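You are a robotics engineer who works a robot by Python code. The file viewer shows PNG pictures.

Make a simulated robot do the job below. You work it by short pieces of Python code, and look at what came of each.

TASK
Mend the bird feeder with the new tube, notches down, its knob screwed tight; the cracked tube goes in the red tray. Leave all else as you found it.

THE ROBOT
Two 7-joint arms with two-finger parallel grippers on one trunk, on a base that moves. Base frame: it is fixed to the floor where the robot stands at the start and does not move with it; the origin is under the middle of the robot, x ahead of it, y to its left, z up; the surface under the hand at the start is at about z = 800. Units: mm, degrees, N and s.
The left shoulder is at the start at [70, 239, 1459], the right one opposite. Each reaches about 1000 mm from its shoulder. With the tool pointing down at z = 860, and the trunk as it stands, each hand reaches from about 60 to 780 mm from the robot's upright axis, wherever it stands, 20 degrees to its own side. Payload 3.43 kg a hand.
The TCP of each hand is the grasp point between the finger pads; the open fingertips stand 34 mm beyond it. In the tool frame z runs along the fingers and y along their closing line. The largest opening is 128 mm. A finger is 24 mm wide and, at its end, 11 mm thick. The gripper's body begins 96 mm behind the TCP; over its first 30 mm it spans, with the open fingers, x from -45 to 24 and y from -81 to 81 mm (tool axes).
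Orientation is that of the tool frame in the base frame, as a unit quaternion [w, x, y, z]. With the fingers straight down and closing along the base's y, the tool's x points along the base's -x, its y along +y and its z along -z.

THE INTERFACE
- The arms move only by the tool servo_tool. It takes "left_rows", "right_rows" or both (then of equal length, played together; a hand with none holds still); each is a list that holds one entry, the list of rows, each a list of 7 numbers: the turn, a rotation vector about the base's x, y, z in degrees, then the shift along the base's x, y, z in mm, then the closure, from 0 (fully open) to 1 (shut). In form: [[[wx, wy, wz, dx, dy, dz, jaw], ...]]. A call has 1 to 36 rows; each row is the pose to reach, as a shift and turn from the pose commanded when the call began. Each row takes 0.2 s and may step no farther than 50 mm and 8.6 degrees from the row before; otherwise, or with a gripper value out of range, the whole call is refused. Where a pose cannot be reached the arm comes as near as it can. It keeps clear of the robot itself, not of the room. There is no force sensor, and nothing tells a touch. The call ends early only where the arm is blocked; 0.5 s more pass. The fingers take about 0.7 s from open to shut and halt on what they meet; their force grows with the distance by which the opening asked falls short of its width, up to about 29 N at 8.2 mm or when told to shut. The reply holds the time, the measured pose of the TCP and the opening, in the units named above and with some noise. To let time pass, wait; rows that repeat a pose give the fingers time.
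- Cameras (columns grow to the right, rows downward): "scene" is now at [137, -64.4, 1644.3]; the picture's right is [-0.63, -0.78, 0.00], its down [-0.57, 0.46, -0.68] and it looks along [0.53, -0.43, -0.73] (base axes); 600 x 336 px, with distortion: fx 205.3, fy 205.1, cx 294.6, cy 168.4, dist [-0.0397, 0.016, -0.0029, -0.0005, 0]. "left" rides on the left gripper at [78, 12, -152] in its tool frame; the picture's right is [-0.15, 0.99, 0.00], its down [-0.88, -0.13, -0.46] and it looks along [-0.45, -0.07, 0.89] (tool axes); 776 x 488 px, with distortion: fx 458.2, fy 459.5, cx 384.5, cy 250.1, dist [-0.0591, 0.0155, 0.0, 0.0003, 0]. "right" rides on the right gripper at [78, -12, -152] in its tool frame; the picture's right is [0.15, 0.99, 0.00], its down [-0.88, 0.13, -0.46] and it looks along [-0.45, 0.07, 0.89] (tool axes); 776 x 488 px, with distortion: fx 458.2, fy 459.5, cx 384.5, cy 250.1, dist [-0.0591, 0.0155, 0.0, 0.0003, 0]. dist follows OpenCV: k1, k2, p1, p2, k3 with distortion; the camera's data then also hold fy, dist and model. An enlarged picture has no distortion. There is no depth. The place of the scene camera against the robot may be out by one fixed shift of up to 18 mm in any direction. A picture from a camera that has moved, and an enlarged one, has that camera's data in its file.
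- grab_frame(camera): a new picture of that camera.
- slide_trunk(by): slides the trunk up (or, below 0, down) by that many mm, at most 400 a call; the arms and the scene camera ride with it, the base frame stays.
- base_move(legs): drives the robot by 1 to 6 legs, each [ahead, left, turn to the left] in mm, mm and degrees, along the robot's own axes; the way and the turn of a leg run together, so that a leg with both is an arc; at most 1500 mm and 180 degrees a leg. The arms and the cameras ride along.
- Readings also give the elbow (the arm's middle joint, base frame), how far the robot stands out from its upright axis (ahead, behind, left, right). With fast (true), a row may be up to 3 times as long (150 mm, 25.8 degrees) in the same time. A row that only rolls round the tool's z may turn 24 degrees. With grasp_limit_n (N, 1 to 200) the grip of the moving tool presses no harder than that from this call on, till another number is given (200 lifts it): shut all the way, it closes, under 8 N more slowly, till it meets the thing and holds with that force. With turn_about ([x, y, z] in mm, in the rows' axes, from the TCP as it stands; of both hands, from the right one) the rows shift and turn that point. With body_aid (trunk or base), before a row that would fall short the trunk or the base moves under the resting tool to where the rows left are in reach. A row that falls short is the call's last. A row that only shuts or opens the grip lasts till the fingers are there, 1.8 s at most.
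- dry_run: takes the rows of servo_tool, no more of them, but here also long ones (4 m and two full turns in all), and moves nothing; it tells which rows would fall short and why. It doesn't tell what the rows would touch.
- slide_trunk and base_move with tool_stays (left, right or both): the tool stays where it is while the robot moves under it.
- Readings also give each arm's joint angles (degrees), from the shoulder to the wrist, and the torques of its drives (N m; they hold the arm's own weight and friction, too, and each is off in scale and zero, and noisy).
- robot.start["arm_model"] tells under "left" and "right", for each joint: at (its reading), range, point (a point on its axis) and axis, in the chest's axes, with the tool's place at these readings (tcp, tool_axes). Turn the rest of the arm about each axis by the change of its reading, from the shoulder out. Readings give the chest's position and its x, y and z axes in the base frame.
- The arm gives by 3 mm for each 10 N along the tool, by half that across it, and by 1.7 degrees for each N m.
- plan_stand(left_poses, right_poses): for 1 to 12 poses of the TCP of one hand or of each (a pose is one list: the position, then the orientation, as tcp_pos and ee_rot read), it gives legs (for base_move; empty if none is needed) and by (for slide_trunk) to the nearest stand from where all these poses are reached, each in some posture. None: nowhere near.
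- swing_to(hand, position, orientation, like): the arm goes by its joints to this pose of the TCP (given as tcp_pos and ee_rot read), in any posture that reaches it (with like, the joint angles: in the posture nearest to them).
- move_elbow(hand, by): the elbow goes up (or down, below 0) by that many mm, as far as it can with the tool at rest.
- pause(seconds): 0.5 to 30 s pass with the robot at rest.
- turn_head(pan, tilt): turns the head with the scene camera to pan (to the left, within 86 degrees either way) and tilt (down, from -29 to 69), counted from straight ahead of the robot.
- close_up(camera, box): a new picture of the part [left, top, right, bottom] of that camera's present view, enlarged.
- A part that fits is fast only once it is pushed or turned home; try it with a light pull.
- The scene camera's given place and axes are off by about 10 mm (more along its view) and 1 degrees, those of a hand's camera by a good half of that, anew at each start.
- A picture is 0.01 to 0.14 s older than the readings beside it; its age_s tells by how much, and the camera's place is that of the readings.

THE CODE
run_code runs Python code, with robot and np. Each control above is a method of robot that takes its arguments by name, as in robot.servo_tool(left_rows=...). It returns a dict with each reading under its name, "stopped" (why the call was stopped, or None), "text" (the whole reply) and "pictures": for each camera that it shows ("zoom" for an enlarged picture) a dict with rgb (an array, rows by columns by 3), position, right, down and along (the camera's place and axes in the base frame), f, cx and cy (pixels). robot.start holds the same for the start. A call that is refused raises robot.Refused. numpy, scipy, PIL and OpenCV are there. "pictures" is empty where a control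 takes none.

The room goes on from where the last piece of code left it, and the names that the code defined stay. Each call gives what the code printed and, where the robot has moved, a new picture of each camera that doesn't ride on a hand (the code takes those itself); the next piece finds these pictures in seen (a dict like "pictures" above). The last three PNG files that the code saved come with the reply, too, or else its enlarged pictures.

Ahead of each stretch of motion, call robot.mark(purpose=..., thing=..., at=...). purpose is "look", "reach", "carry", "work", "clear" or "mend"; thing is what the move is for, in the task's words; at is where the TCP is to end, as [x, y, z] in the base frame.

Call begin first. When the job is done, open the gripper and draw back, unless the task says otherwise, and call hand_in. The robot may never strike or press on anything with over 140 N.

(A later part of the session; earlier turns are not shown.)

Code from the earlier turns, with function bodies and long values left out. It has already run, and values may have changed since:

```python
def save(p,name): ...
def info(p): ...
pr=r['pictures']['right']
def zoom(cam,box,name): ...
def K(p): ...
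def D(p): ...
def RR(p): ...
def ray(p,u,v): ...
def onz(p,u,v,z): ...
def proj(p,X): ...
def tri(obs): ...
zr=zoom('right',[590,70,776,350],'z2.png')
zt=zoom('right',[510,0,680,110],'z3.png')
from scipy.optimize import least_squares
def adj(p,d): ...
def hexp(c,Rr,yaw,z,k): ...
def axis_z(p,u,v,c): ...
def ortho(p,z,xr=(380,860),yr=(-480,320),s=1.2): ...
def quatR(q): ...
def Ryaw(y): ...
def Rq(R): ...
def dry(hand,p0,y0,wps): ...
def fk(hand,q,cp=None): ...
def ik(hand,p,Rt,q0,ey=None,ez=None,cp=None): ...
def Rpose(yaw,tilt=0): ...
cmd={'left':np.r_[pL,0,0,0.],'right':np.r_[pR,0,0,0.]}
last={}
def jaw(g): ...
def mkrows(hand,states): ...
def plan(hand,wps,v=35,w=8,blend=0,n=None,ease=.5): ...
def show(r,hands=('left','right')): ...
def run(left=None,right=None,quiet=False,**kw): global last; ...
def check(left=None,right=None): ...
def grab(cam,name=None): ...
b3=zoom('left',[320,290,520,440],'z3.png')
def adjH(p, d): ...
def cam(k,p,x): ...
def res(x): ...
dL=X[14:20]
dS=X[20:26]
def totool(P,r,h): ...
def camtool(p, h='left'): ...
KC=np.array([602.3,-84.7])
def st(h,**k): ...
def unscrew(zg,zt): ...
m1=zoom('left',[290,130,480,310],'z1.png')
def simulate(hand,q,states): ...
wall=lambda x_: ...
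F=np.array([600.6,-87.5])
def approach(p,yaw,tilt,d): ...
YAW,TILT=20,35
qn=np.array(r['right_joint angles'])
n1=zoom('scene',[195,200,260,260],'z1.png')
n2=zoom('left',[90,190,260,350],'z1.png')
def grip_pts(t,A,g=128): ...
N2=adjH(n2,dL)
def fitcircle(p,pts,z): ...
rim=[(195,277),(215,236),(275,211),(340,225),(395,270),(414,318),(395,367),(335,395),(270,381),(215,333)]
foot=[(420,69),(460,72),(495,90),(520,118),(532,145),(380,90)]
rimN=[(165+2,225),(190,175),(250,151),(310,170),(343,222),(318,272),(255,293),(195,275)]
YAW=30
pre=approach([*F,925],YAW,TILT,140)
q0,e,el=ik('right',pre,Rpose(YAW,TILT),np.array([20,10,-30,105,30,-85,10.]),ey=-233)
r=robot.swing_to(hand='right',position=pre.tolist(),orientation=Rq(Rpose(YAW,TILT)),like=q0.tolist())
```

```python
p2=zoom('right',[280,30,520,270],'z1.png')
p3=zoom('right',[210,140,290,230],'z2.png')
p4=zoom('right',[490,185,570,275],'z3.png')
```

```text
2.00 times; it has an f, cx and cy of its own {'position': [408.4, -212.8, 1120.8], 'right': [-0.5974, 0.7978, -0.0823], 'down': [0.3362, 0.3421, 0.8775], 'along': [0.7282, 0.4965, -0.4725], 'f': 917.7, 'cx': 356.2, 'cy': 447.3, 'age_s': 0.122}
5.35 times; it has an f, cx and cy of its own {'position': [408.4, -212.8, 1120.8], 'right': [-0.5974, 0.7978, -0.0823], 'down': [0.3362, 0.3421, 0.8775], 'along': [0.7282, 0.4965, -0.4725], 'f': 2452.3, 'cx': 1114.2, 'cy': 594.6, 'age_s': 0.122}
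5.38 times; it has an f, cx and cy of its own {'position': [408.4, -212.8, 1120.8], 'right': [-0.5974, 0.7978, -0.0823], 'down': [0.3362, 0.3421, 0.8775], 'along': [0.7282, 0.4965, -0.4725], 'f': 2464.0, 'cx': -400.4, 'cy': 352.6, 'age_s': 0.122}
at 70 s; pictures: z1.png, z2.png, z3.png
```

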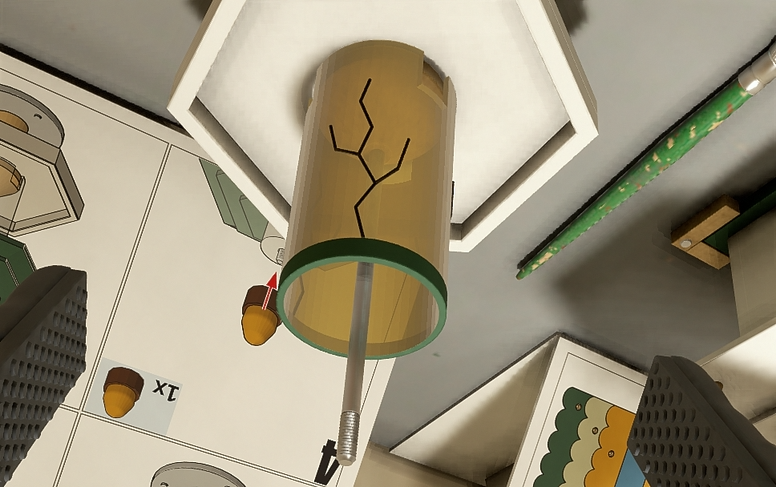

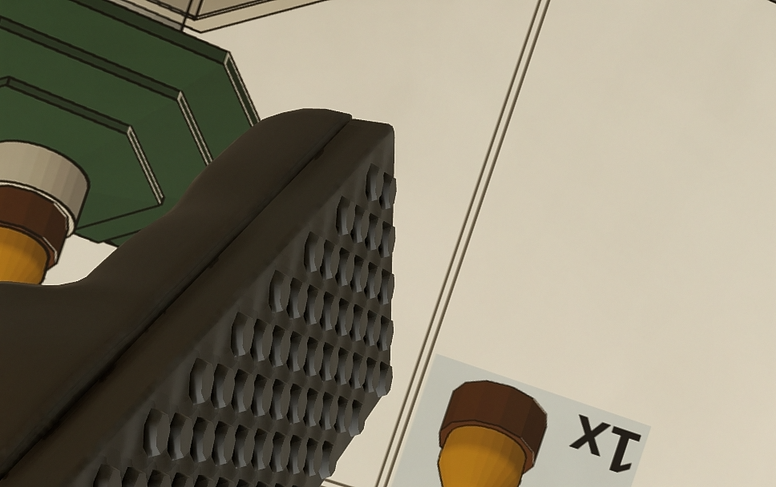

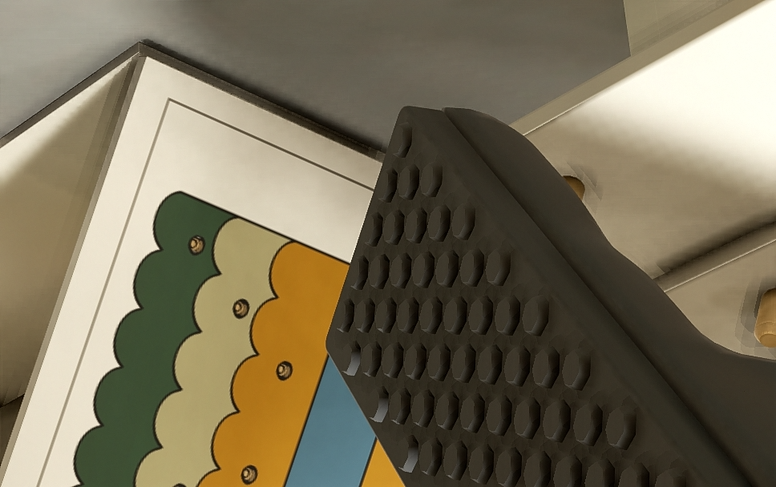

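```python
def toolcam(p,h,d):
    # the camera expressed in the tool frame
    sg=1 if h=='left' else -1
    Mt=np.array([[-0.146*sg,0.989,0],[-0.881,-0.130*sg,-0.455],[-0.450,-0.0665*sg,0.8906]])
    q=dict(p); q['position']=np.array([78,12*sg,-152.]); q['right'],q['down'],q['along']=Mt; return adjH(q,d)
FT=[(p3,394,124,1,-1),(p3,388,392,-1,-1),(p4,404,106,1,1),(p4,326,347,-1,1)]
W2=[(p2,346,459,[600.8,-87.5,1007.5]),(p2,362.5,307,[601,-87.5,954]),(p2,518,276,[679.6,66.5,809.3])]
W1=[(zt,470,213,[516,-221,899]),(zr,694,214,hexp(F,74.4,7.4,957.2,-2)),(zr,618,418,hexp(F,74.4,7.4,957.2,-1))]
def res(x):
    o=[]; d=x[:6]
    for p,u,v,a,b in FT: o+=list((proj(toolcam(p,'right',d),[a*x[12],b*x[13],34])[0]-[u,v])/5)
    for p,u,v,P in W2: o+=list((proj(adjH(p,d),np.array(P)+x[6:9])[0]-[u,v])/2.5)
    for p,u,v,P in W1: o+=list((proj(adjH(p,d),np.array(P)+x[9:12])[0]-[u,v])/(8 if p is zt else 3))
    return np.r_[o,d[:3]/4,d[3:]/.5,x[6:12]/1.5,(x[12]-11.5)/.5,(x[13]-65.6)/.4]
s=least_squares(res,np.r_[np.zeros(12),11.5,65.6]); print(s.x.round(2).tolist(),np.abs(s.fun).max()); dR=s.x[:6]; offR=s.x[6:9]
print('implied tcp',camtool(p2,'right')[0],'cmd',cmd['right'])
def intool(p,h,d,u,v,z):
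    # a pixel's point at base height z, and where the tool's implied TCP is
    return onz(adjH(p,d),u,v,z)
print(onz(adjH(p2,dR),362.5,307,954),onz(adjH(p2,dR),346,459,1007.5))
```

```text
[-3.4, 4.91, -10.15, -0.06, 0.25, -0.14, -0.36, 0.31, -0.05, 0.3, -0.58, 0.97, 11.81, 65.01] 2.5376422115688606
implied tcp [ 533.2 -127.  1040.8] cmd [ 531.1 -127.7 1039.7   30.    35.     0. ]
[599.5 -87.3 954. ] [ 601.3  -86.6 1007.5]
at 70 s; pictures: none, as the robot has not moved
```

```python
G=np.array([599.2,-88.2,920.])
pth=plan('right',[[*G,YAW,TILT,jaw(80)]],v=30)
if check(right=pth):
    r=run(right=pth)
    p5=grab('right','r.png'); print(camtool(p5,'right')[0])
    n3=zoom('left',[60,170,280,370],'z1.png')
```

```text
6 rows: every row is in reach
right tcp [599.7, -88.2, 919.1] cmd [599.2 -88.2 920.   30.   35. ] roterr [ 0.2 -0.1  0. ] gap 79.8 
   q [7.1, -1.4, -11.4, 101.3, 11.0, -74.8, -18.2] tq [14.48, -2.27, -3.85, 6.39, 0.1, 1.01, 0.16] el [155.1, -219.7, 1036.9]
t 72.5 stopped None
[599.3 -86.9 920.8]
2.37 times; it has an f, cx and cy of its own {'position': [542.3, 164.1, 1254.9], 'right': [0.5191, 0.8547, -0.0021], 'down': [0.7618, -0.4616, 0.4546], 'along': [0.3875, -0.2376, -0.8907], 'f': 1086.5, 'cx': 909.2, 'cy': 194.8, 'age_s': 0.134}
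at 72 s; pictures: scene, r.png, z1.png
```

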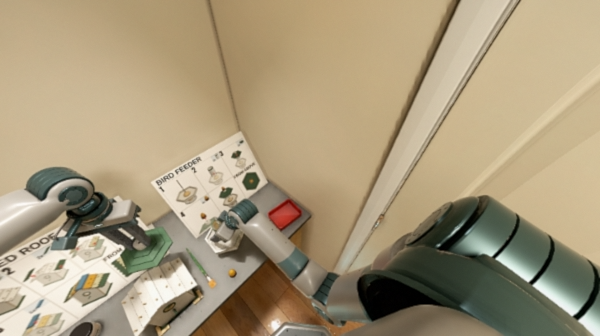

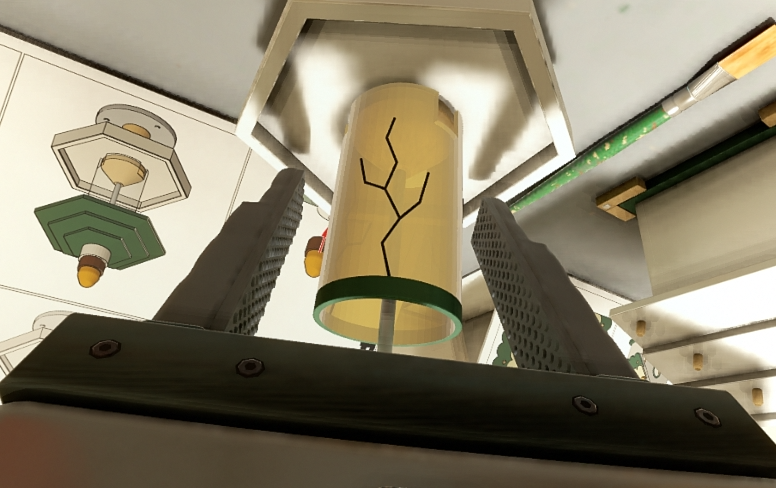

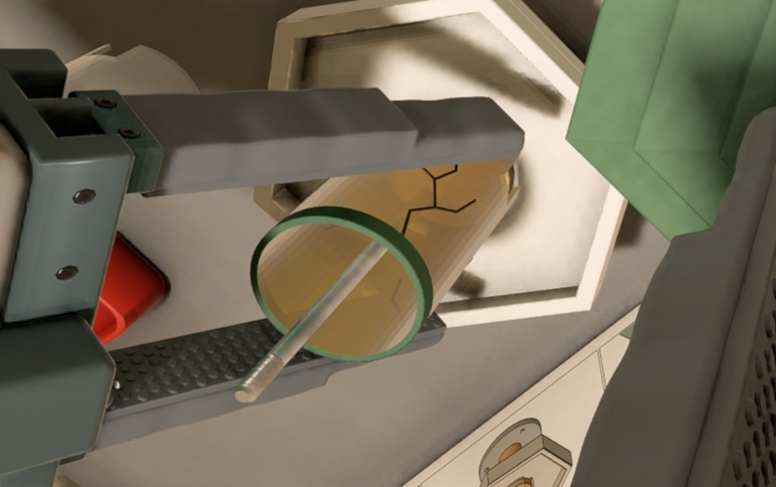

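```python
B3=adjH(b3,dL); PR=adjH(pr,dR)
t1,e1=tri([(B3,531,158),(PR,467,132)]); t2,e2=tri([(B3,668,388),(PR,299,108)]); print(t1,e1,t2,e2)
zt_=(t1[2]+t2[2])/2; t3=onz(B3,445,473,zt_); print(t3,'centre',(t1+t3)/2)
r=run(right=[st('right',jaw=1)],grasp_limit_n=15)
p6=grab('right'); p6z=zoom('right',[280,60,500,360],'z0.png'); print(camtool(p6,'right')[0])
robot.mark(purpose='carry',thing='cracked tube',at=[535,-335,868])
pth=plan('right',[st('right',z=950),],v=15,ease=.5)
pth=np.vstack([[st('right',z=z_)] for z_ in (925,937,957,985,1015,1045,1072,1090)])
if check(right=pth): r=run(right=pth)
p7=grab('right','r.png'); print(camtool(p7,'right')[0])
n4=zoom('left',[0,170,280,420],'z1.png')
```

```text
[ 588.7 -283.5  839.5] [0.5, 0.5] [ 590.5 -408.6  837.5] [0.7, 0.7]
[ 497.6 -410.1  838.5] centre [ 543.2 -346.8  839. ]
right tcp [599.7, -87.7, 920.2] cmd [599.2 -88.2 920.   30.   35. ] roterr [ 0.1  0.2 -0.1] gap 53.9 
   q [7.3, -1.4, -11.4, 101.2, 11.0, -75.3, -18.1] tq [15.76, -2.86, -2.52, 6.14, -0.22, 1.04, 0.14] el [154.0, -223.9, 1039.4]
t 73.9 stopped None
1.61 times; it has an f, cx and cy of its own {'position': [476.1, -172.7, 1002.6], 'right': [-0.5992, 0.7965, -0.0806], 'down': [0.3364, 0.3419, 0.8775], 'along': [0.7264, 0.4988, -0.4728], 'f': 738.3, 'cx': 378.9, 'cy': 309.5, 'age_s': 0.115}
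[600.6 -86.5 922.6]
8 rows: every row is in reach
right tcp [597.8, -87.9, 1089.9] cmd [ 599.2  -88.2 1090.    30.    35. ] roterr [-0.   0.2 -0.1] gap 53.9 
   q [17.6, -3.2, -11.2, 119.4, 11.1, -103.3, -12.4] tq [18.67, -4.32, -3.31, 5.06, 0.14, 1.13, 0.14] el [227.7, -209.2, 1059.9]
t 76.0 stopped None
[ 599.5  -87.3 1092.1]
1.88 times; it has an f, cx and cy of its own {'position': [542.2, 164.5, 1254.3], 'right': [0.5182, 0.8552, -0.0048], 'down': [0.7628, -0.4597, 0.4548], 'along': [0.3867, -0.2393, -0.8906], 'f': 859.7, 'cx': 781.6, 'cy': 155.6, 'age_s': 0.114}
at 76 s; pictures: scene, z0.png, r.png, z1.png
```

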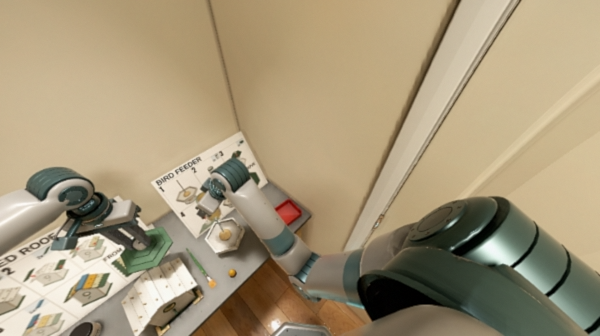

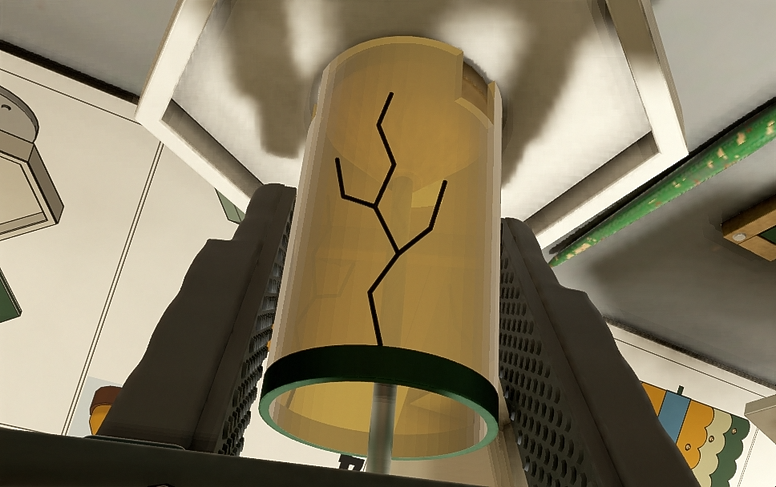

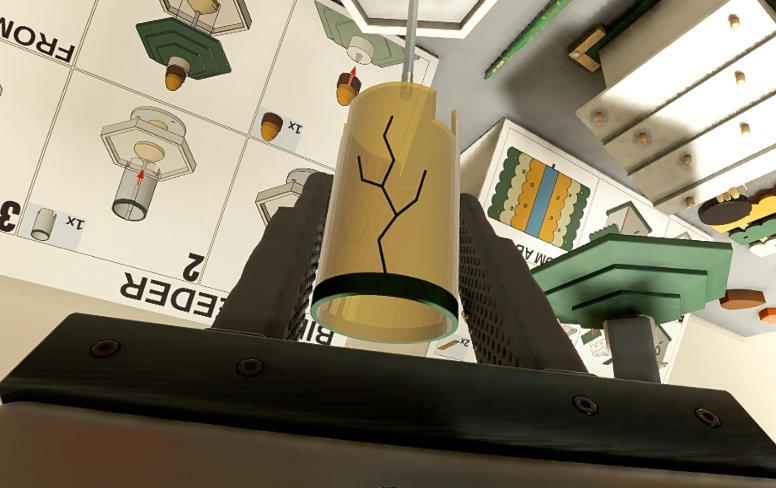

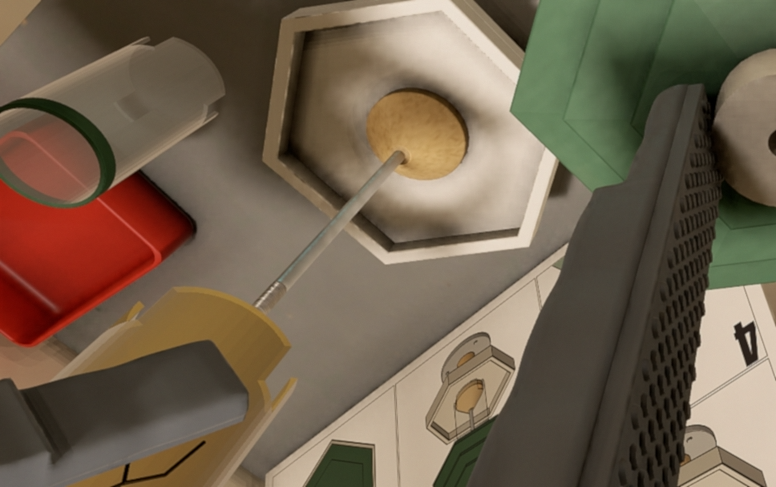

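```python
TR=np.array([542.,-340.])
pth=plan('right',[[588,-140,1090,23,TILT,1],[*TR,1000,-3,TILT,1],[*TR,885,-3,TILT,1]],v=36,blend=.8)
pth=np.vstack([pth,[[*TR,874,-3,TILT,1]],[[*TR,867.5,-3,TILT,1]]])
o=simulate('right',last['right_joint angles'],pth); print([round(a[1][1]-wall(a[1][0])) for a in o]); print(pth[:,:4])
if check(right=pth):
    r=run(right=pth)
    p8=grab('right','r.png'); print(camtool(p8,'right')[0])
    s8=zoom('scene',[255,180,325,245],'z1.png')
```

```text
[255, 245, 235, 226, 218, 211, 205, 202, 204, 209, 214, 215, 216, 217]
[[ 595.4 -105.6 1090.    27.6]
 [ 588.  -139.8 1086.7   23.1]
 [ 580.6 -172.2 1075.5   18.8]
 [ 573.3 -204.  1061.2   14.7]
 [ 566.  -235.9 1046.9   10.5]
 [ 558.6 -267.7 1032.5    6.4]
 [ 551.3 -299.5 1018.2    2.3]
 [ 544.8 -327.8 1001.6   -1.4]
 [ 542.1 -339.7  973.9   -3. ]
 [ 542.  -340.   938.5   -3. ]
 [ 542.  -340.   902.8   -3. ]
 [ 542.  -340.   885.    -3. ]
 [ 542.  -340.   874.    -3. ]
 [ 542.  -340.   867.5   -3. ]]
14 rows: every row is in reach
right tcp [541.2, -340.6, 868.3] cmd [ 542.  -340.   867.5   -3.    35. ] roterr [ 0.2 -0.1 -0. ] gap 53.9 
   q [-4.0, 3.2, 11.6, 104.4, 8.9, -66.3, -7.9] tq [10.41, 3.84, -3.39, 7.09, 0.12, 1.14, 0.12] el [73.2, -270.3, 1028.8]
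t 79.2 stopped None
[ 543.2 -340.2  868.7]
5.04 times; it has an f, cx and cy of its own {'position': [135.0, -64.7, 1644.3], 'right': [-0.6318, -0.7752, 0.0022], 'down': [-0.5677, 0.4608, -0.6822], 'along': [0.5278, -0.4322, -0.7312], 'f': 1034.5, 'cx': 323.2, 'cy': -58.5, 'age_s': 0.122}
at 79 s; pictures: scene, r.png, z1.png
```

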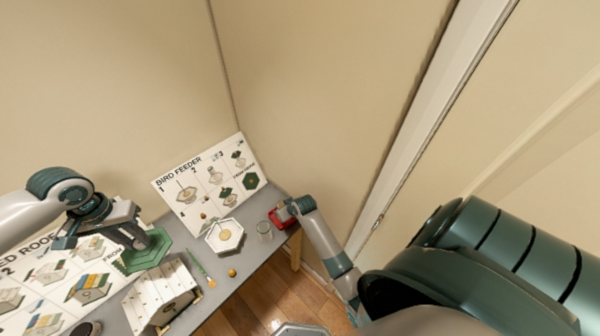

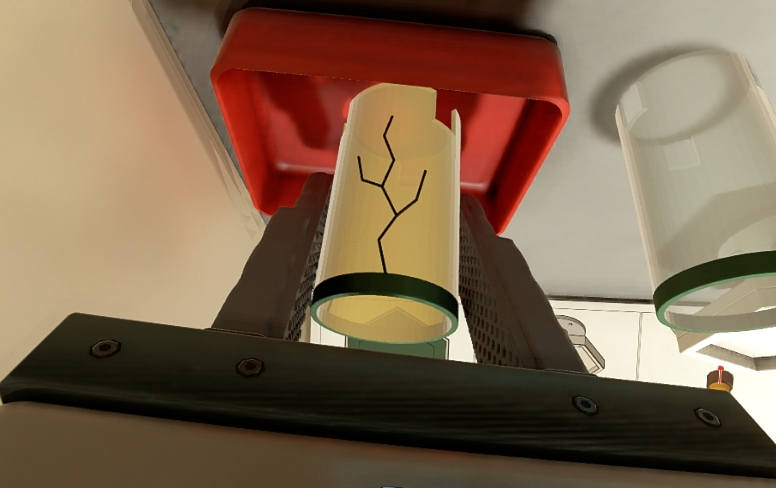

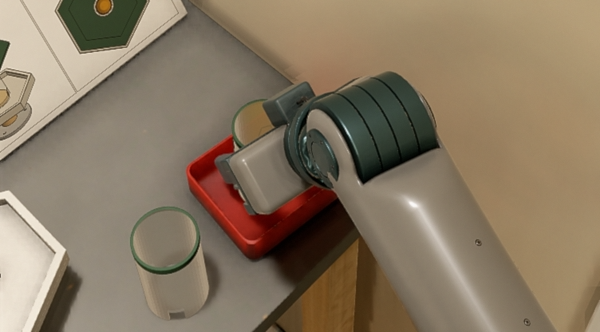

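```python
robot.mark(purpose='clear',thing='cracked tube',at=[474,-336,965])
r=run(right=[st('right',z=866),st('right',z=866,jaw=jaw(70)),st('right',z=866,jaw=jaw(70))],quiet=True)
p9=grab('right','z0.png')
NT=np.array([515.,-221.5,865.])
back=approach(cmd['right'][:3],-3,TILT,120); preN=approach(NT,YAW,TILT,105)
pth=plan('right',[[*back,-3,TILT,jaw(72)],[*preN,YAW,TILT,jaw(78)]],v=30,blend=.6)
o=simulate('right',last['right_joint angles'],pth); print([round(a[1][1]-wall(a[1][0])) for a in o],o[-1]); print(pth[:,:4])
if check(right=np.vstack([pth,[[*NT,YAW,TILT,0]],[[515,-221.5,1000,YAW,TILT,0]],[[*G[:2],1090,YAW,TILT,0]],[[*G,YAW,TILT,0]]])):
    robot.mark(purpose='reach',thing='new tube',at=NT.tolist())
    r=run(right=pth)
    q1=grab('right','r.png'); print(camtool(q1,'right')[0])
    q2=zoom('right',[280,30,520,270],'z1.png')
```

```text
[218, 218, 219, 218, 215, 203, 189, 175, 162, 155] (array([-10.7,  13.1,   3.6, 123.7,  29.1, -80.8, -23.5]), array([  23.6, -337.3, 1042.5]), array([ 345.6, -319.4, 1144.3]))
[[ 534.2 -339.6  877.1   -3. ]
 [ 518.7 -338.8  899.3   -3. ]
 [ 503.2 -338.   921.5   -3. ]
 [ 487.7 -337.2  943.6   -3. ]
 [ 475.1 -332.4  960.2   -1.4]
 [ 470.8 -316.6  961.2    4.7]
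 [ 468.5 -298.   958.3   11.9]
 [ 466.3 -279.4  955.4   19.2]
 [ 464.  -260.9  952.5   26.4]
 [ 462.8 -251.6  951.    30. ]]
14 rows: every row is in reach
right tcp [462.4, -250.4, 950.2] cmd [ 462.8 -251.6  951.    30.    35. ] roterr [-0.1  0.3 -0.4] gap 78.1 
   q [-11.3, 12.5, 3.9, 124.7, 28.6, -81.3, -23.5] tq [6.11, 4.37, -1.73, 5.81, 0.19, 1.11, 0.02] el [20.3, -336.9, 1043.3]
t 82.7 stopped None
[ 462.2 -250.6  953.2]
2.00 times; it has an f, cx and cy of its own {'position': [337.3, -336.0, 1033.4], 'right': [-0.5952, 0.7994, -0.0816], 'down': [0.3384, 0.3415, 0.8768], 'along': [0.7288, 0.4943, -0.4738], 'f': 917.7, 'cx': 356.2, 'cy': 447.3, 'age_s': 0.135}
at 83 s; pictures: scene, z0.png, r.png, z1.png
```

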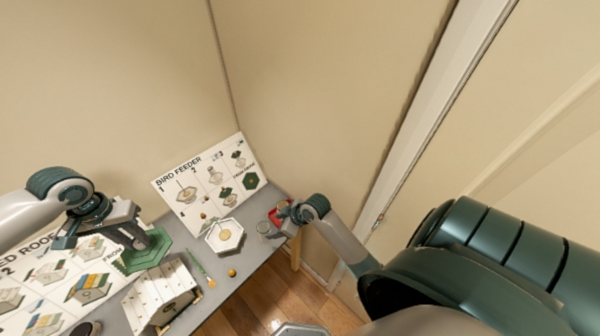

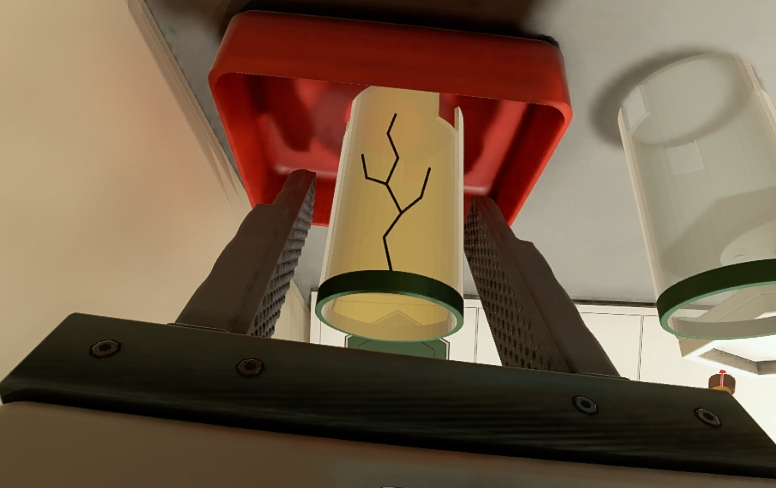

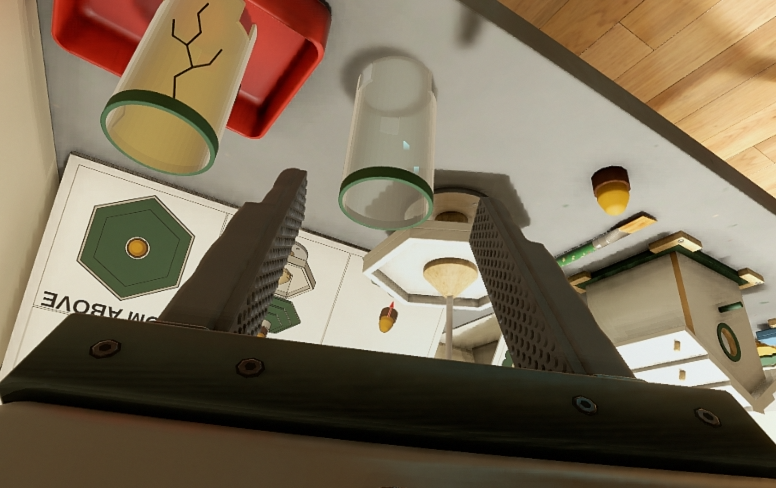

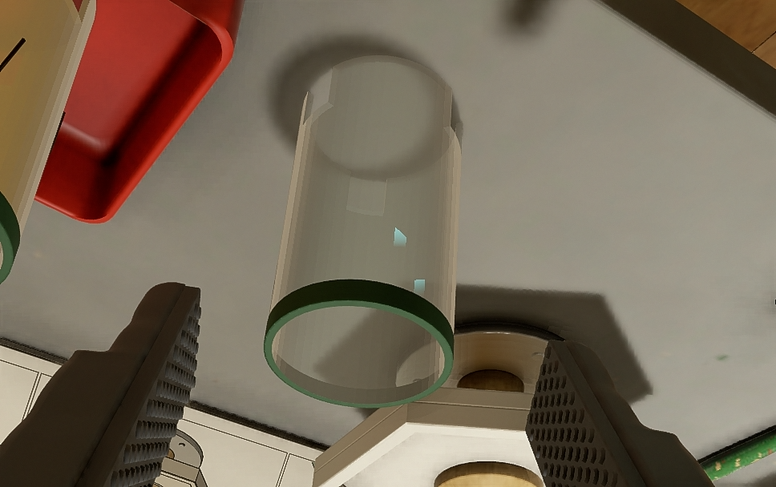

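```python
Q2=adjH(q2,dR)
rimq=[(264,345),(282,316),(320,302),(360,300),(405,308),(440,332),(453,362),(435,392),(400,405),(360,407),(315,398),(278,375)]
for z in (897,899,901): print(z,fitcircle(Q2,rimq,z))
P2=adjH(p2,dR); rimo=[(278,300),(300,268),(362,256),(420,273),(446,312),(425,346),(370,359),(305,341)]
print('old',fitcircle(P2,rimo,954))
c_,_=fitcircle(Q2,rimq,899)
NT=np.r_[c_[:2]+(G[:2]-fitcircle(P2,rimo,954)[0][:2])+np.array([1.0,0.3]),865.]; print(NT)
r=run(right=plan('right',[[*NT,YAW,TILT,jaw(76)]],v=28))
q3=grab('right','r.png'); print(camtool(q3,'right')[0])
```

```text
897 (array([ 514.3, -220.2,   27. ]), np.float64(0.5))
899 (array([ 511.8, -221.8,   26.7]), np.float64(0.49))
901 (array([ 509.3, -223.5,   26.3]), np.float64(0.48))
old (array([601.4, -86. ,  26.9]), np.float64(0.24))
[ 510.6 -223.7  865. ]
right tcp [510.8, -223.0, 866.0] cmd [ 510.6 -223.7  865.    30.    35. ] roterr [-0.   0.2 -0.1] gap 75.7 
   q [-6.7, 8.7, -0.6, 107.0, 24.7, -68.8, -28.3] tq [9.27, 1.77, -1.86, 6.16, 0.01, 1.12, 0.07] el [53.6, -303.5, 1033.0]
t 84.4 stopped None
[ 512.6 -221.9  868. ]
at 84 s; pictures: scene, r.png
```

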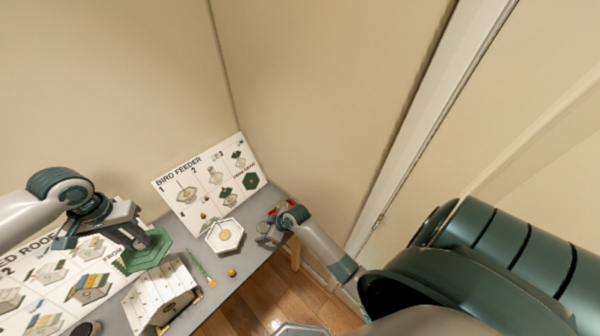

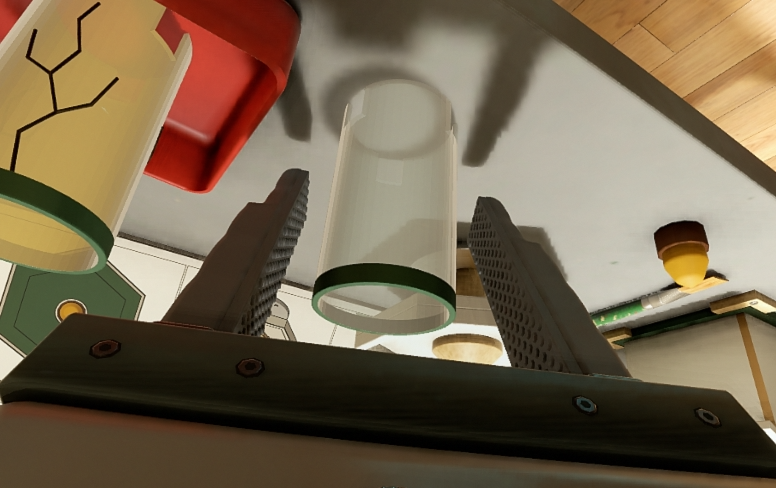

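```python
r=run(right=[st('right',jaw=1)],grasp_limit_n=15)
q4=zoom('right',[280,60,500,360],'z0.png')
robot.mark(purpose='carry',thing='new tube',at=[599,-88,921])
pth=plan('right',[[NT[0],NT[1],950,YAW,TILT,1],[560,-150,1093,YAW,TILT,1],[596.5,-89.7,1093,YAW,TILT,1]],v=36,blend=.7); print(pth[:,:3])
if check(right=pth): r=run(right=pth)
q5=zoom('right',[280,60,500,360],'z1.png'); q6=grab('right','r.png'); print(camtool(q6,'right')[0])
n5=zoom('left',[0,170,280,420],'z2.png')
```

```text
right tcp [511.0, -223.0, 866.0] cmd [ 510.6 -223.7  865.    30.    35. ] roterr [-0.   0.3 -0.1] gap 52.8 
   q [-6.6, 8.7, -0.7, 107.0, 24.7, -69.1, -28.2] tq [9.85, 3.63, -2.13, 6.2, 0.21, 0.99, 0.15] el [54.8, -304.2, 1033.2]
t 85.8 stopped None
1.61 times; it has an f, cx and cy of its own {'position': [386.5, -307.8, 948.4], 'right': [-0.5968, 0.7982, -0.0805], 'down': [0.3395, 0.3422, 0.8762], 'along': [0.727, 0.4957, -0.4752], 'f': 738.3, 'cx': 378.9, 'cy': 309.5, 'age_s': 0.129}
[[ 510.6 -223.7  883. ]
 [ 510.6 -223.7  919. ]
 [ 513.5 -219.4  953.5]
 [ 522.6 -205.8  984.8]
 [ 533.2 -190.  1015.3]
 [ 543.7 -174.3 1045.9]
 [ 554.4 -158.3 1075.9]
 [ 568.8 -135.4 1092. ]
 [ 587.2 -105.1 1093. ]
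 [ 596.5  -89.7 1093. ]]
10 rows: every row is in reach
right tcp [596.0, -90.7, 1092.8] cmd [ 596.5  -89.7 1093.    30.    35. ] roterr [-0.1 -0.1 -0.1] gap 53.2 
   q [17.7, -1.4, -12.5, 120.1, 12.1, -103.0, -10.4] tq [17.72, -3.45, -3.32, 4.81, 0.11, 1.28, 0.08] el [227.9, -221.7, 1061.8]
t 88.4 stopped None
1.61 times; it has an f, cx and cy of its own {'position': [471.6, -175.8, 1172.3], 'right': [-0.5959, 0.7985, -0.0858], 'down': [0.3317, 0.342, 0.8792], 'along': [0.7314, 0.4954, -0.4687], 'f': 738.3, 'cx': 378.9, 'cy': 309.5, 'age_s': 0.108}
[ 596.9  -90.2 1093. ]
1.88 times; it has an f, cx and cy of its own {'position': [542.0, 164.4, 1254.5], 'right': [0.5182, 0.8552, -0.0047], 'down': [0.7627, -0.4597, 0.455], 'along': [0.387, -0.2393, -0.8905], 'f': 859.7, 'cx': 781.6, 'cy': 155.6, 'age_s': 0.107}
at 88 s; pictures: scene, z1.png, r.png, z2.png
```

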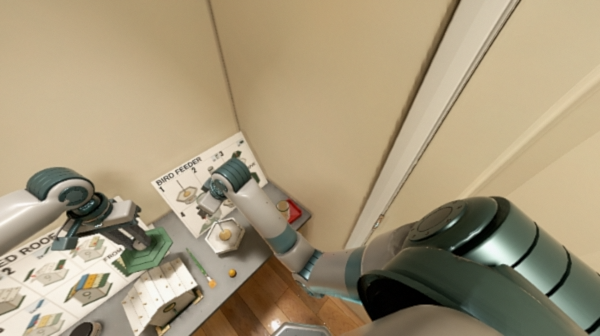

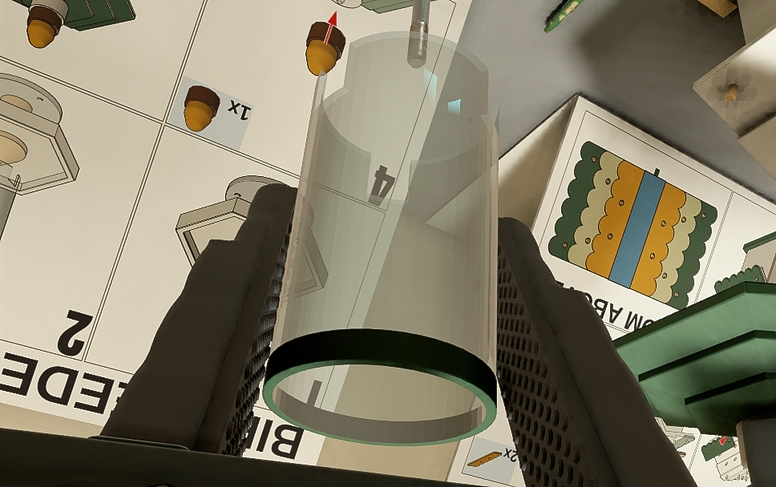

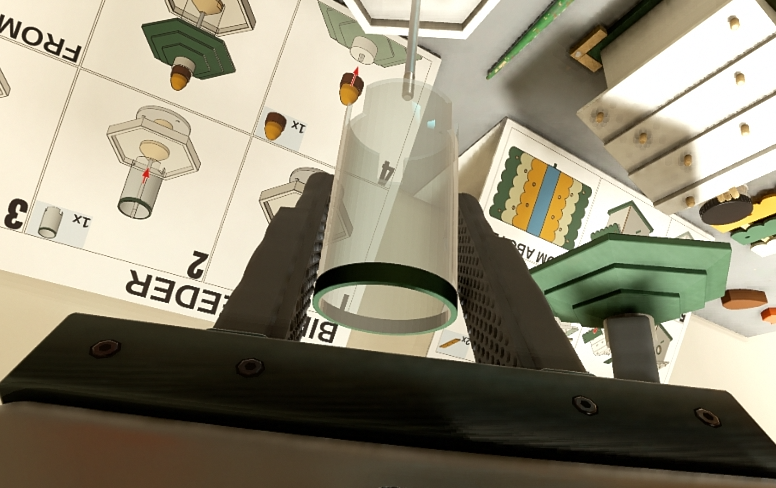

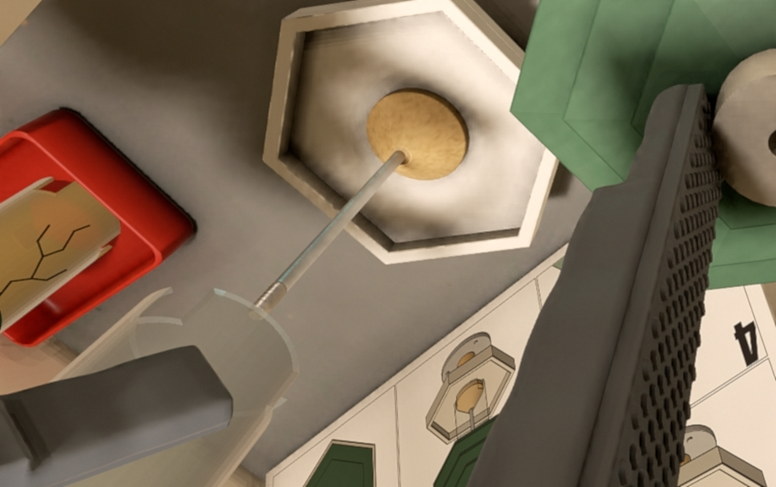

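```python
def handcam(p,h,d,yaw,tilt):
    q=toolcam(p,h,d); Rt=Rpose(yaw,tilt)
    for k in('position','right','down','along'): q[k]=Rt.apply(q[k])
    return q
def circ(c,Rr,n=360): a=np.linspace(0,2*np.pi,n); return np.c_[c[0]+Rr*np.cos(a),c[1]+Rr*np.sin(a),np.full(n,c[2])]
def ext(p,c,Rr): uv=proj(p,circ(c,Rr)); return np.array([uv[:,0].min(),uv[:,0].max(),uv[:,1].min(),uv[:,1].max()])
out={}
for n,p,e,b in (('old',p6z,[259,499,379,462],36),('new',q5,[262,497,360,444],31)):
    hc=handcam(p,'right',dR,YAW,TILT)
    s=least_squares(lambda c:np.r_[ext(hc,c,27.2)-e,(ext(hc,c-[0,0,96],26.6)[2]-b)*.5],[0,0,33.]); out[n]=s.x; print(n,s.x,s.fun)
dT=out['new']-out['old']; print(dT)
GN=G-dT; print(GN)
pth=np.array([[*GN[:2],z_,YAW,TILT,1] for z_ in (1078,1050,1020,990,963,945,GN[2]+12)])
r=run(right=pth)
q7=zoom('right',[300,0,500,200],'z1.png'); print(camtool(q7,'right')[0])
n6=zoom('left',[60,170,280,370],'z2.png')
```

```text
old [ 2.6  1.4 33.3] [-0.1  0.1 -0.2  0.2  0.2]
new [ 4.8  2.7 27.9] [ 0.8 -0.8 -0.7  1.2 -0.6]
[ 2.2  1.3 -5.3]
[597.  -89.5 925.3]
right tcp [597.2, -89.1, 938.7] cmd [597.  -89.5 937.3  30.   35. ] roterr [-0.1  0.  -0. ] gap 53.2 
   q [7.9, 0.2, -13.3, 104.2, 11.4, -77.8, -15.2] tq [15.33, -3.22, -3.21, 5.75, 0.0, 1.17, 0.14] el [158.3, -233.2, 1039.4]
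t 90.3 stopped None
2.38 times; it has an f, cx and cy of its own {'position': [473.3, -173.7, 1018.9], 'right': [-0.5984, 0.7967, -0.0855], 'down': [0.3329, 0.3444, 0.8778], 'along': [0.7288, 0.4968, -0.4713], 'f': 1092.4, 'cx': 350.2, 'cy': 606.5, 'age_s': 0.121}
[598.2 -87.9 939.1]
2.37 times; it has an f, cx and cy of its own {'position': [542.3, 164.4, 1254.4], 'right': [0.5182, 0.8552, -0.0047], 'down': [0.7628, -0.4597, 0.4548], 'along': [0.3868, -0.2392, -0.8906], 'f': 1086.5, 'cx': 909.2, 'cy': 194.8, 'age_s': 0.12}
at 90 s; pictures: scene, z1.png, z2.png
```

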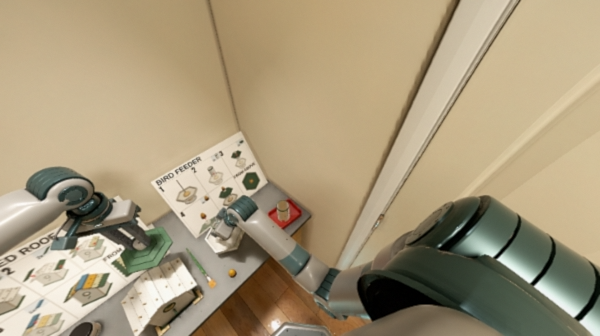

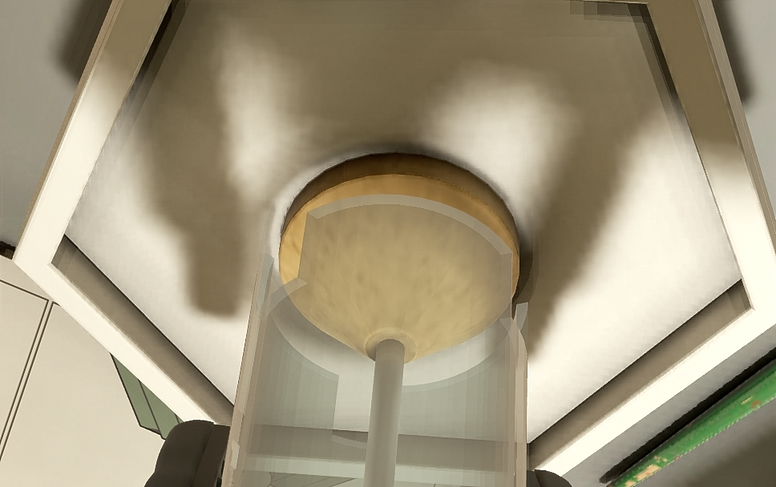

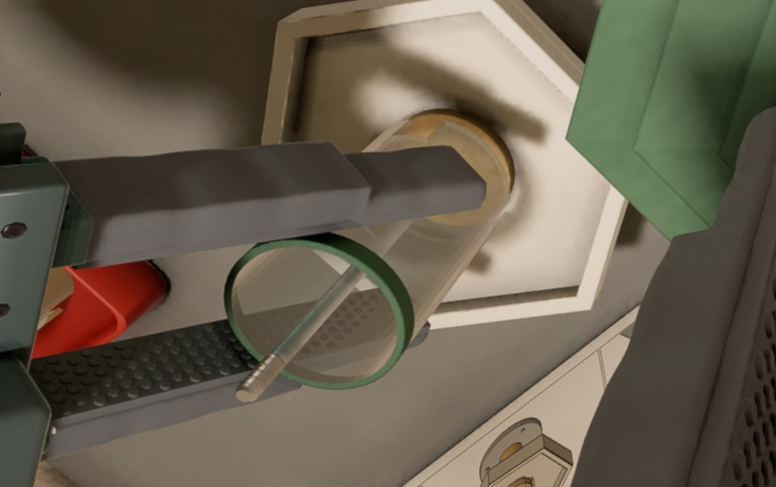

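```python
robot.mark(purpose='work',thing='new tube',at=[597,-89,925])
r=run(right=[st('right',z=z_) for z_ in (932,927,923.5)])
q8=zoom('right',[300,0,500,200],'z1.png'); print(camtool(q8,'right')[0])
n7=zoom('left',[90,190,260,350],'z2.png')
rimfit=None
```

```text
right tcp [596.3, -89.1, 924.0] cmd [597.  -89.5 923.5  30.   35. ] roterr [ 0.1  0.1 -0. ] gap 53.2 
   q [7.5, 0.4, -13.3, 102.3, 11.8, -75.6, -15.6] tq [16.15, -2.3, -2.89, 6.21, -0.41, 0.82, 0.22] el [158.6, -237.2, 1038.6]
t 91.3 stopped None
2.38 times; it has an f, cx and cy of its own {'position': [472.5, -174.7, 1005.2], 'right': [-0.5978, 0.7975, -0.0823], 'down': [0.3346, 0.3414, 0.8783], 'along': [0.7285, 0.4975, -0.4709], 'f': 1092.4, 'cx': 350.2, 'cy': 606.5, 'age_s': 0.119}
[597.4 -88.7 925.5]
2.98 times; it has an f, cx and cy of its own {'position': [542.1, 164.8, 1254.4], 'right': [0.5181, 0.8553, -0.0048], 'down': [0.7628, -0.4595, 0.4549], 'along': [0.3869, -0.2393, -0.8905], 'f': 1365.5, 'cx': 1024.6, 'cy': 182.8, 'age_s': 0.119}
at 91 s; pictures: scene, z1.png, z2.png
```

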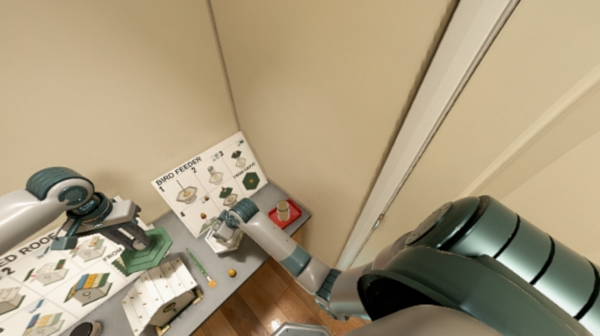

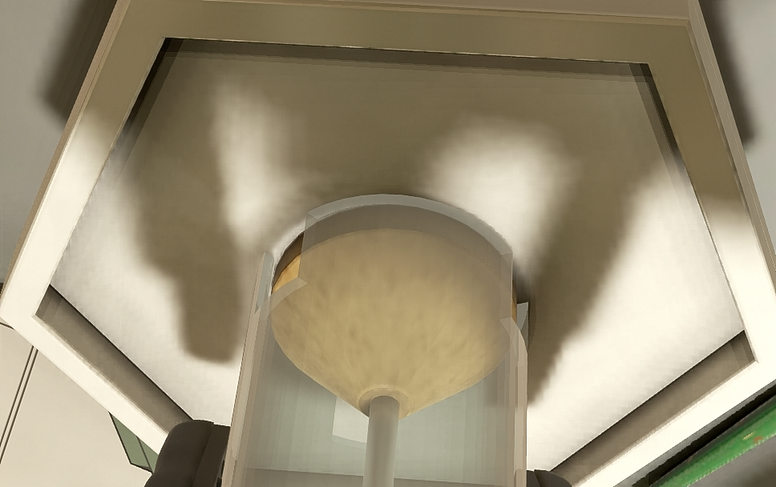

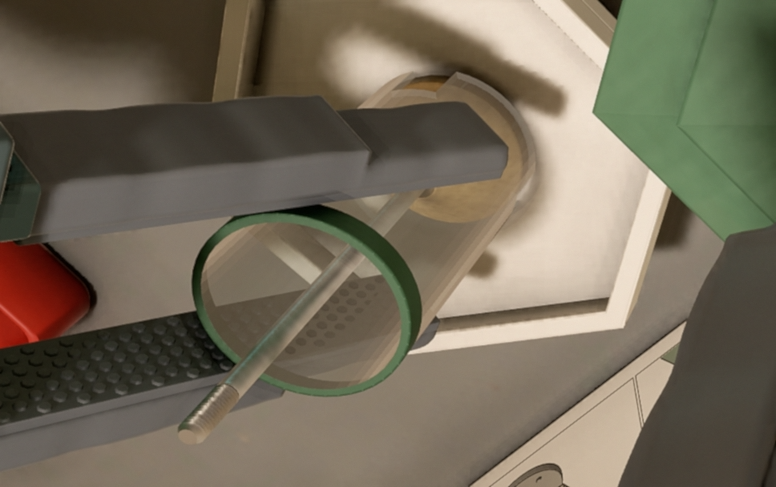

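```python
r=run(right=[st('right',z=921.5),st('right',z=921.5)])
q9=zoom('right',[300,0,500,200],'z0.png')
robot.mark(purpose='clear',thing='new tube',at=[490,-215,965])
r=run(right=[st('right',z=923.5,jaw=jaw(78))]*2,quiet=True)
n8=zoom('left',[90,190,260,350],'z1.png')
back=approach(cmd['right'][:3],YAW,TILT,95)
pth=plan('right',[[*back,YAW,TILT,jaw(80)],[490,-215,965,46,50,jaw(100)]],v=30,blend=.6)
o=simulate('right',last['right_joint angles'],pth); print([round(a[1][1]-wall(a[1][0])) for a in o],o[-1]); print(pth[:,:5])
check(right=pth)
```

```text
right tcp [596.3, -89.0, 924.0] cmd [597.  -89.5 921.5  30.   35. ] roterr [ 0.1  0.1 -0.2] gap 53.2 
   q [7.6, 0.4, -13.3, 102.2, 11.7, -75.6, -15.6] tq [14.36, -2.61, -2.53, 4.76, -0.55, 0.89, 0.03] el [158.5, -237.9, 1039.8]
t 91.8 stopped None
2.38 times; it has an f, cx and cy of its own {'position': [472.5, -174.5, 1005.3], 'right': [-0.5977, 0.7974, -0.0833], 'down': [0.3348, 0.3426, 0.8778], 'along': [0.7285, 0.4968, -0.4718], 'f': 1092.4, 'cx': 350.2, 'cy': 606.5, 'age_s': 0.118}
2.98 times; it has an f, cx and cy of its own {'position': [542.1, 164.5, 1254.5], 'right': [0.5183, 0.8552, -0.0045], 'down': [0.7627, -0.4599, 0.4548], 'along': [0.3868, -0.2391, -0.8906], 'f': 1365.5, 'cx': 1024.6, 'cy': 182.8, 'age_s': 0.133}
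[240, 236, 231, 222, 200, 173, 145, 119, 106] (array([ -9.6,  20. ,   0.3, 116.7,  51.1, -65.4, -39.7]), array([  34.1, -385.2, 1055.8]), array([ 364.4, -345.1, 1116.7]))
[[ 590.3  -93.3  934.5   30.    35. ]
 [ 576.9 -101.1  956.6   30.    35. ]
 [ 563.5 -108.8  978.7   30.    35. ]
 [ 550.1 -119.   995.5   30.6   35.6]
 [ 536.8 -138.1  993.4   33.5   38.3]
 [ 523.4 -160.1  985.3   37.1   41.6]
 [ 510.  -182.1  977.2   40.6   45. ]
 [ 496.7 -204.   969.1   44.2   48.3]
 [ 490.  -215.   965.    46.    50. ]]
9 rows: every row is in reach
at 93 s; pictures: scene, z0.png, z1.png
```

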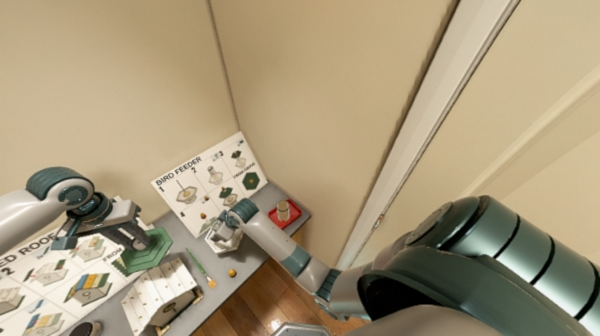

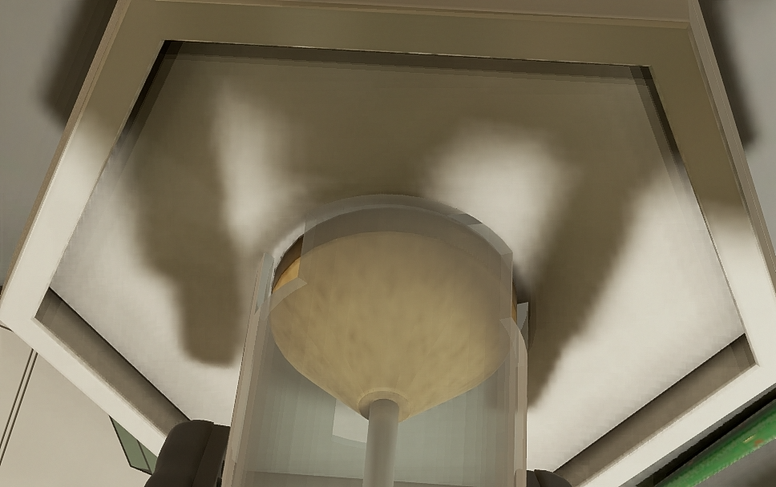

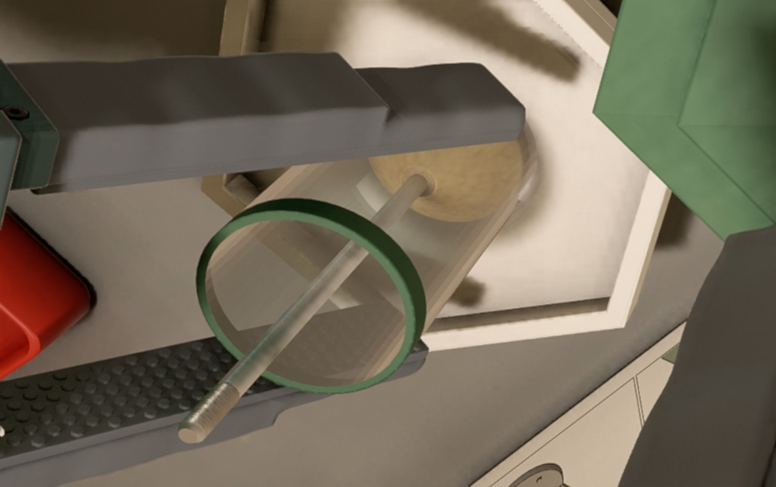

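```python
pth=plan('right',[[*back,YAW,TILT,jaw(80)],[490,-198,968,36,48,jaw(100)]],v=30,blend=.6)
o=simulate('right',last['right_joint angles'],pth); print([round(a[1][1]-wall(a[1][0])) for a in o],o[-1])
pl_=plan('left',[[*KC,1102,-23,0,1]],v=35); pl_=np.vstack([[cmd['left']]]*3+[pl_])
if check(left=pl_,right=pth):
    robot.mark(purpose='carry',thing='roof',at=[601,-86,1022])
    r=run(left=pl_,right=pth)
    u1=grab('right','r.png')
    u2=zoom('left',[290,130,480,310],'z1.png'); print(camtool(u2)[0],'was',camtool(m1)[0])
    u3=zoom('scene',[190,185,260,255],'z2.png')
```

```text
[240, 235, 230, 220, 201, 180, 159, 148] (array([-10.9,  14.5,  -1.3, 121.5,  36.4, -66.2, -27.9]), array([  22.7, -344.7, 1044.4]), array([ 348.1, -301.2, 1125.9]))
10 rows: every row is in reach
left tcp [601.0, -85.9, 1104.5] cmd [ 602.3  -84.7 1102.   -23.     0. ] roterr [-0.1  0.1  0.2] gap 31.2 
   q [72.6, 3.4, -82.3, 80.2, 71.8, -93.2, 52.3] tq [29.52, -1.73, 9.28, 4.07, -0.14, 0.04, 0.0] el [483.7, 232.7, 1335.8]
right tcp [489.3, -196.4, 967.4] cmd [ 490. -198.  968.   36.   48.] roterr [ 0.2 -0.1  0. ] gap 99.7 
   q [-11.5, 13.9, -1.2, 122.1, 36.1, -66.1, -28.2] tq [7.2, 3.72, -0.59, 5.92, 0.31, 1.18, 0.24] el [19.2, -340.6, 1042.3]
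t 96.1 stopped None
2.70 times; it has an f, cx and cy of its own {'position': [534.5, -44.9, 1257.2], 'right': [0.5194, 0.8545, -0.0032], 'down': [0.7623, -0.4618, 0.4536], 'along': [0.3861, -0.2381, -0.8913], 'f': 1237.8, 'cx': 386.6, 'cy': 325.5, 'age_s': 0.126}
[ 601.2  -86.6 1105.1] was [ 600.4  -86.1 1104.3]
4.62 times; it has an f, cx and cy of its own {'position': [134.7, -66.0, 1644.6], 'right': [-0.6317, -0.7752, 0.0014], 'down': [-0.5676, 0.4613, -0.682], 'along': [0.528, -0.4316, -0.7314], 'f': 948.6, 'cx': 625.8, 'cy': -76.9, 'age_s': 0.124}
at 96 s; pictures: scene, r.png, z1.png, z2.png
```

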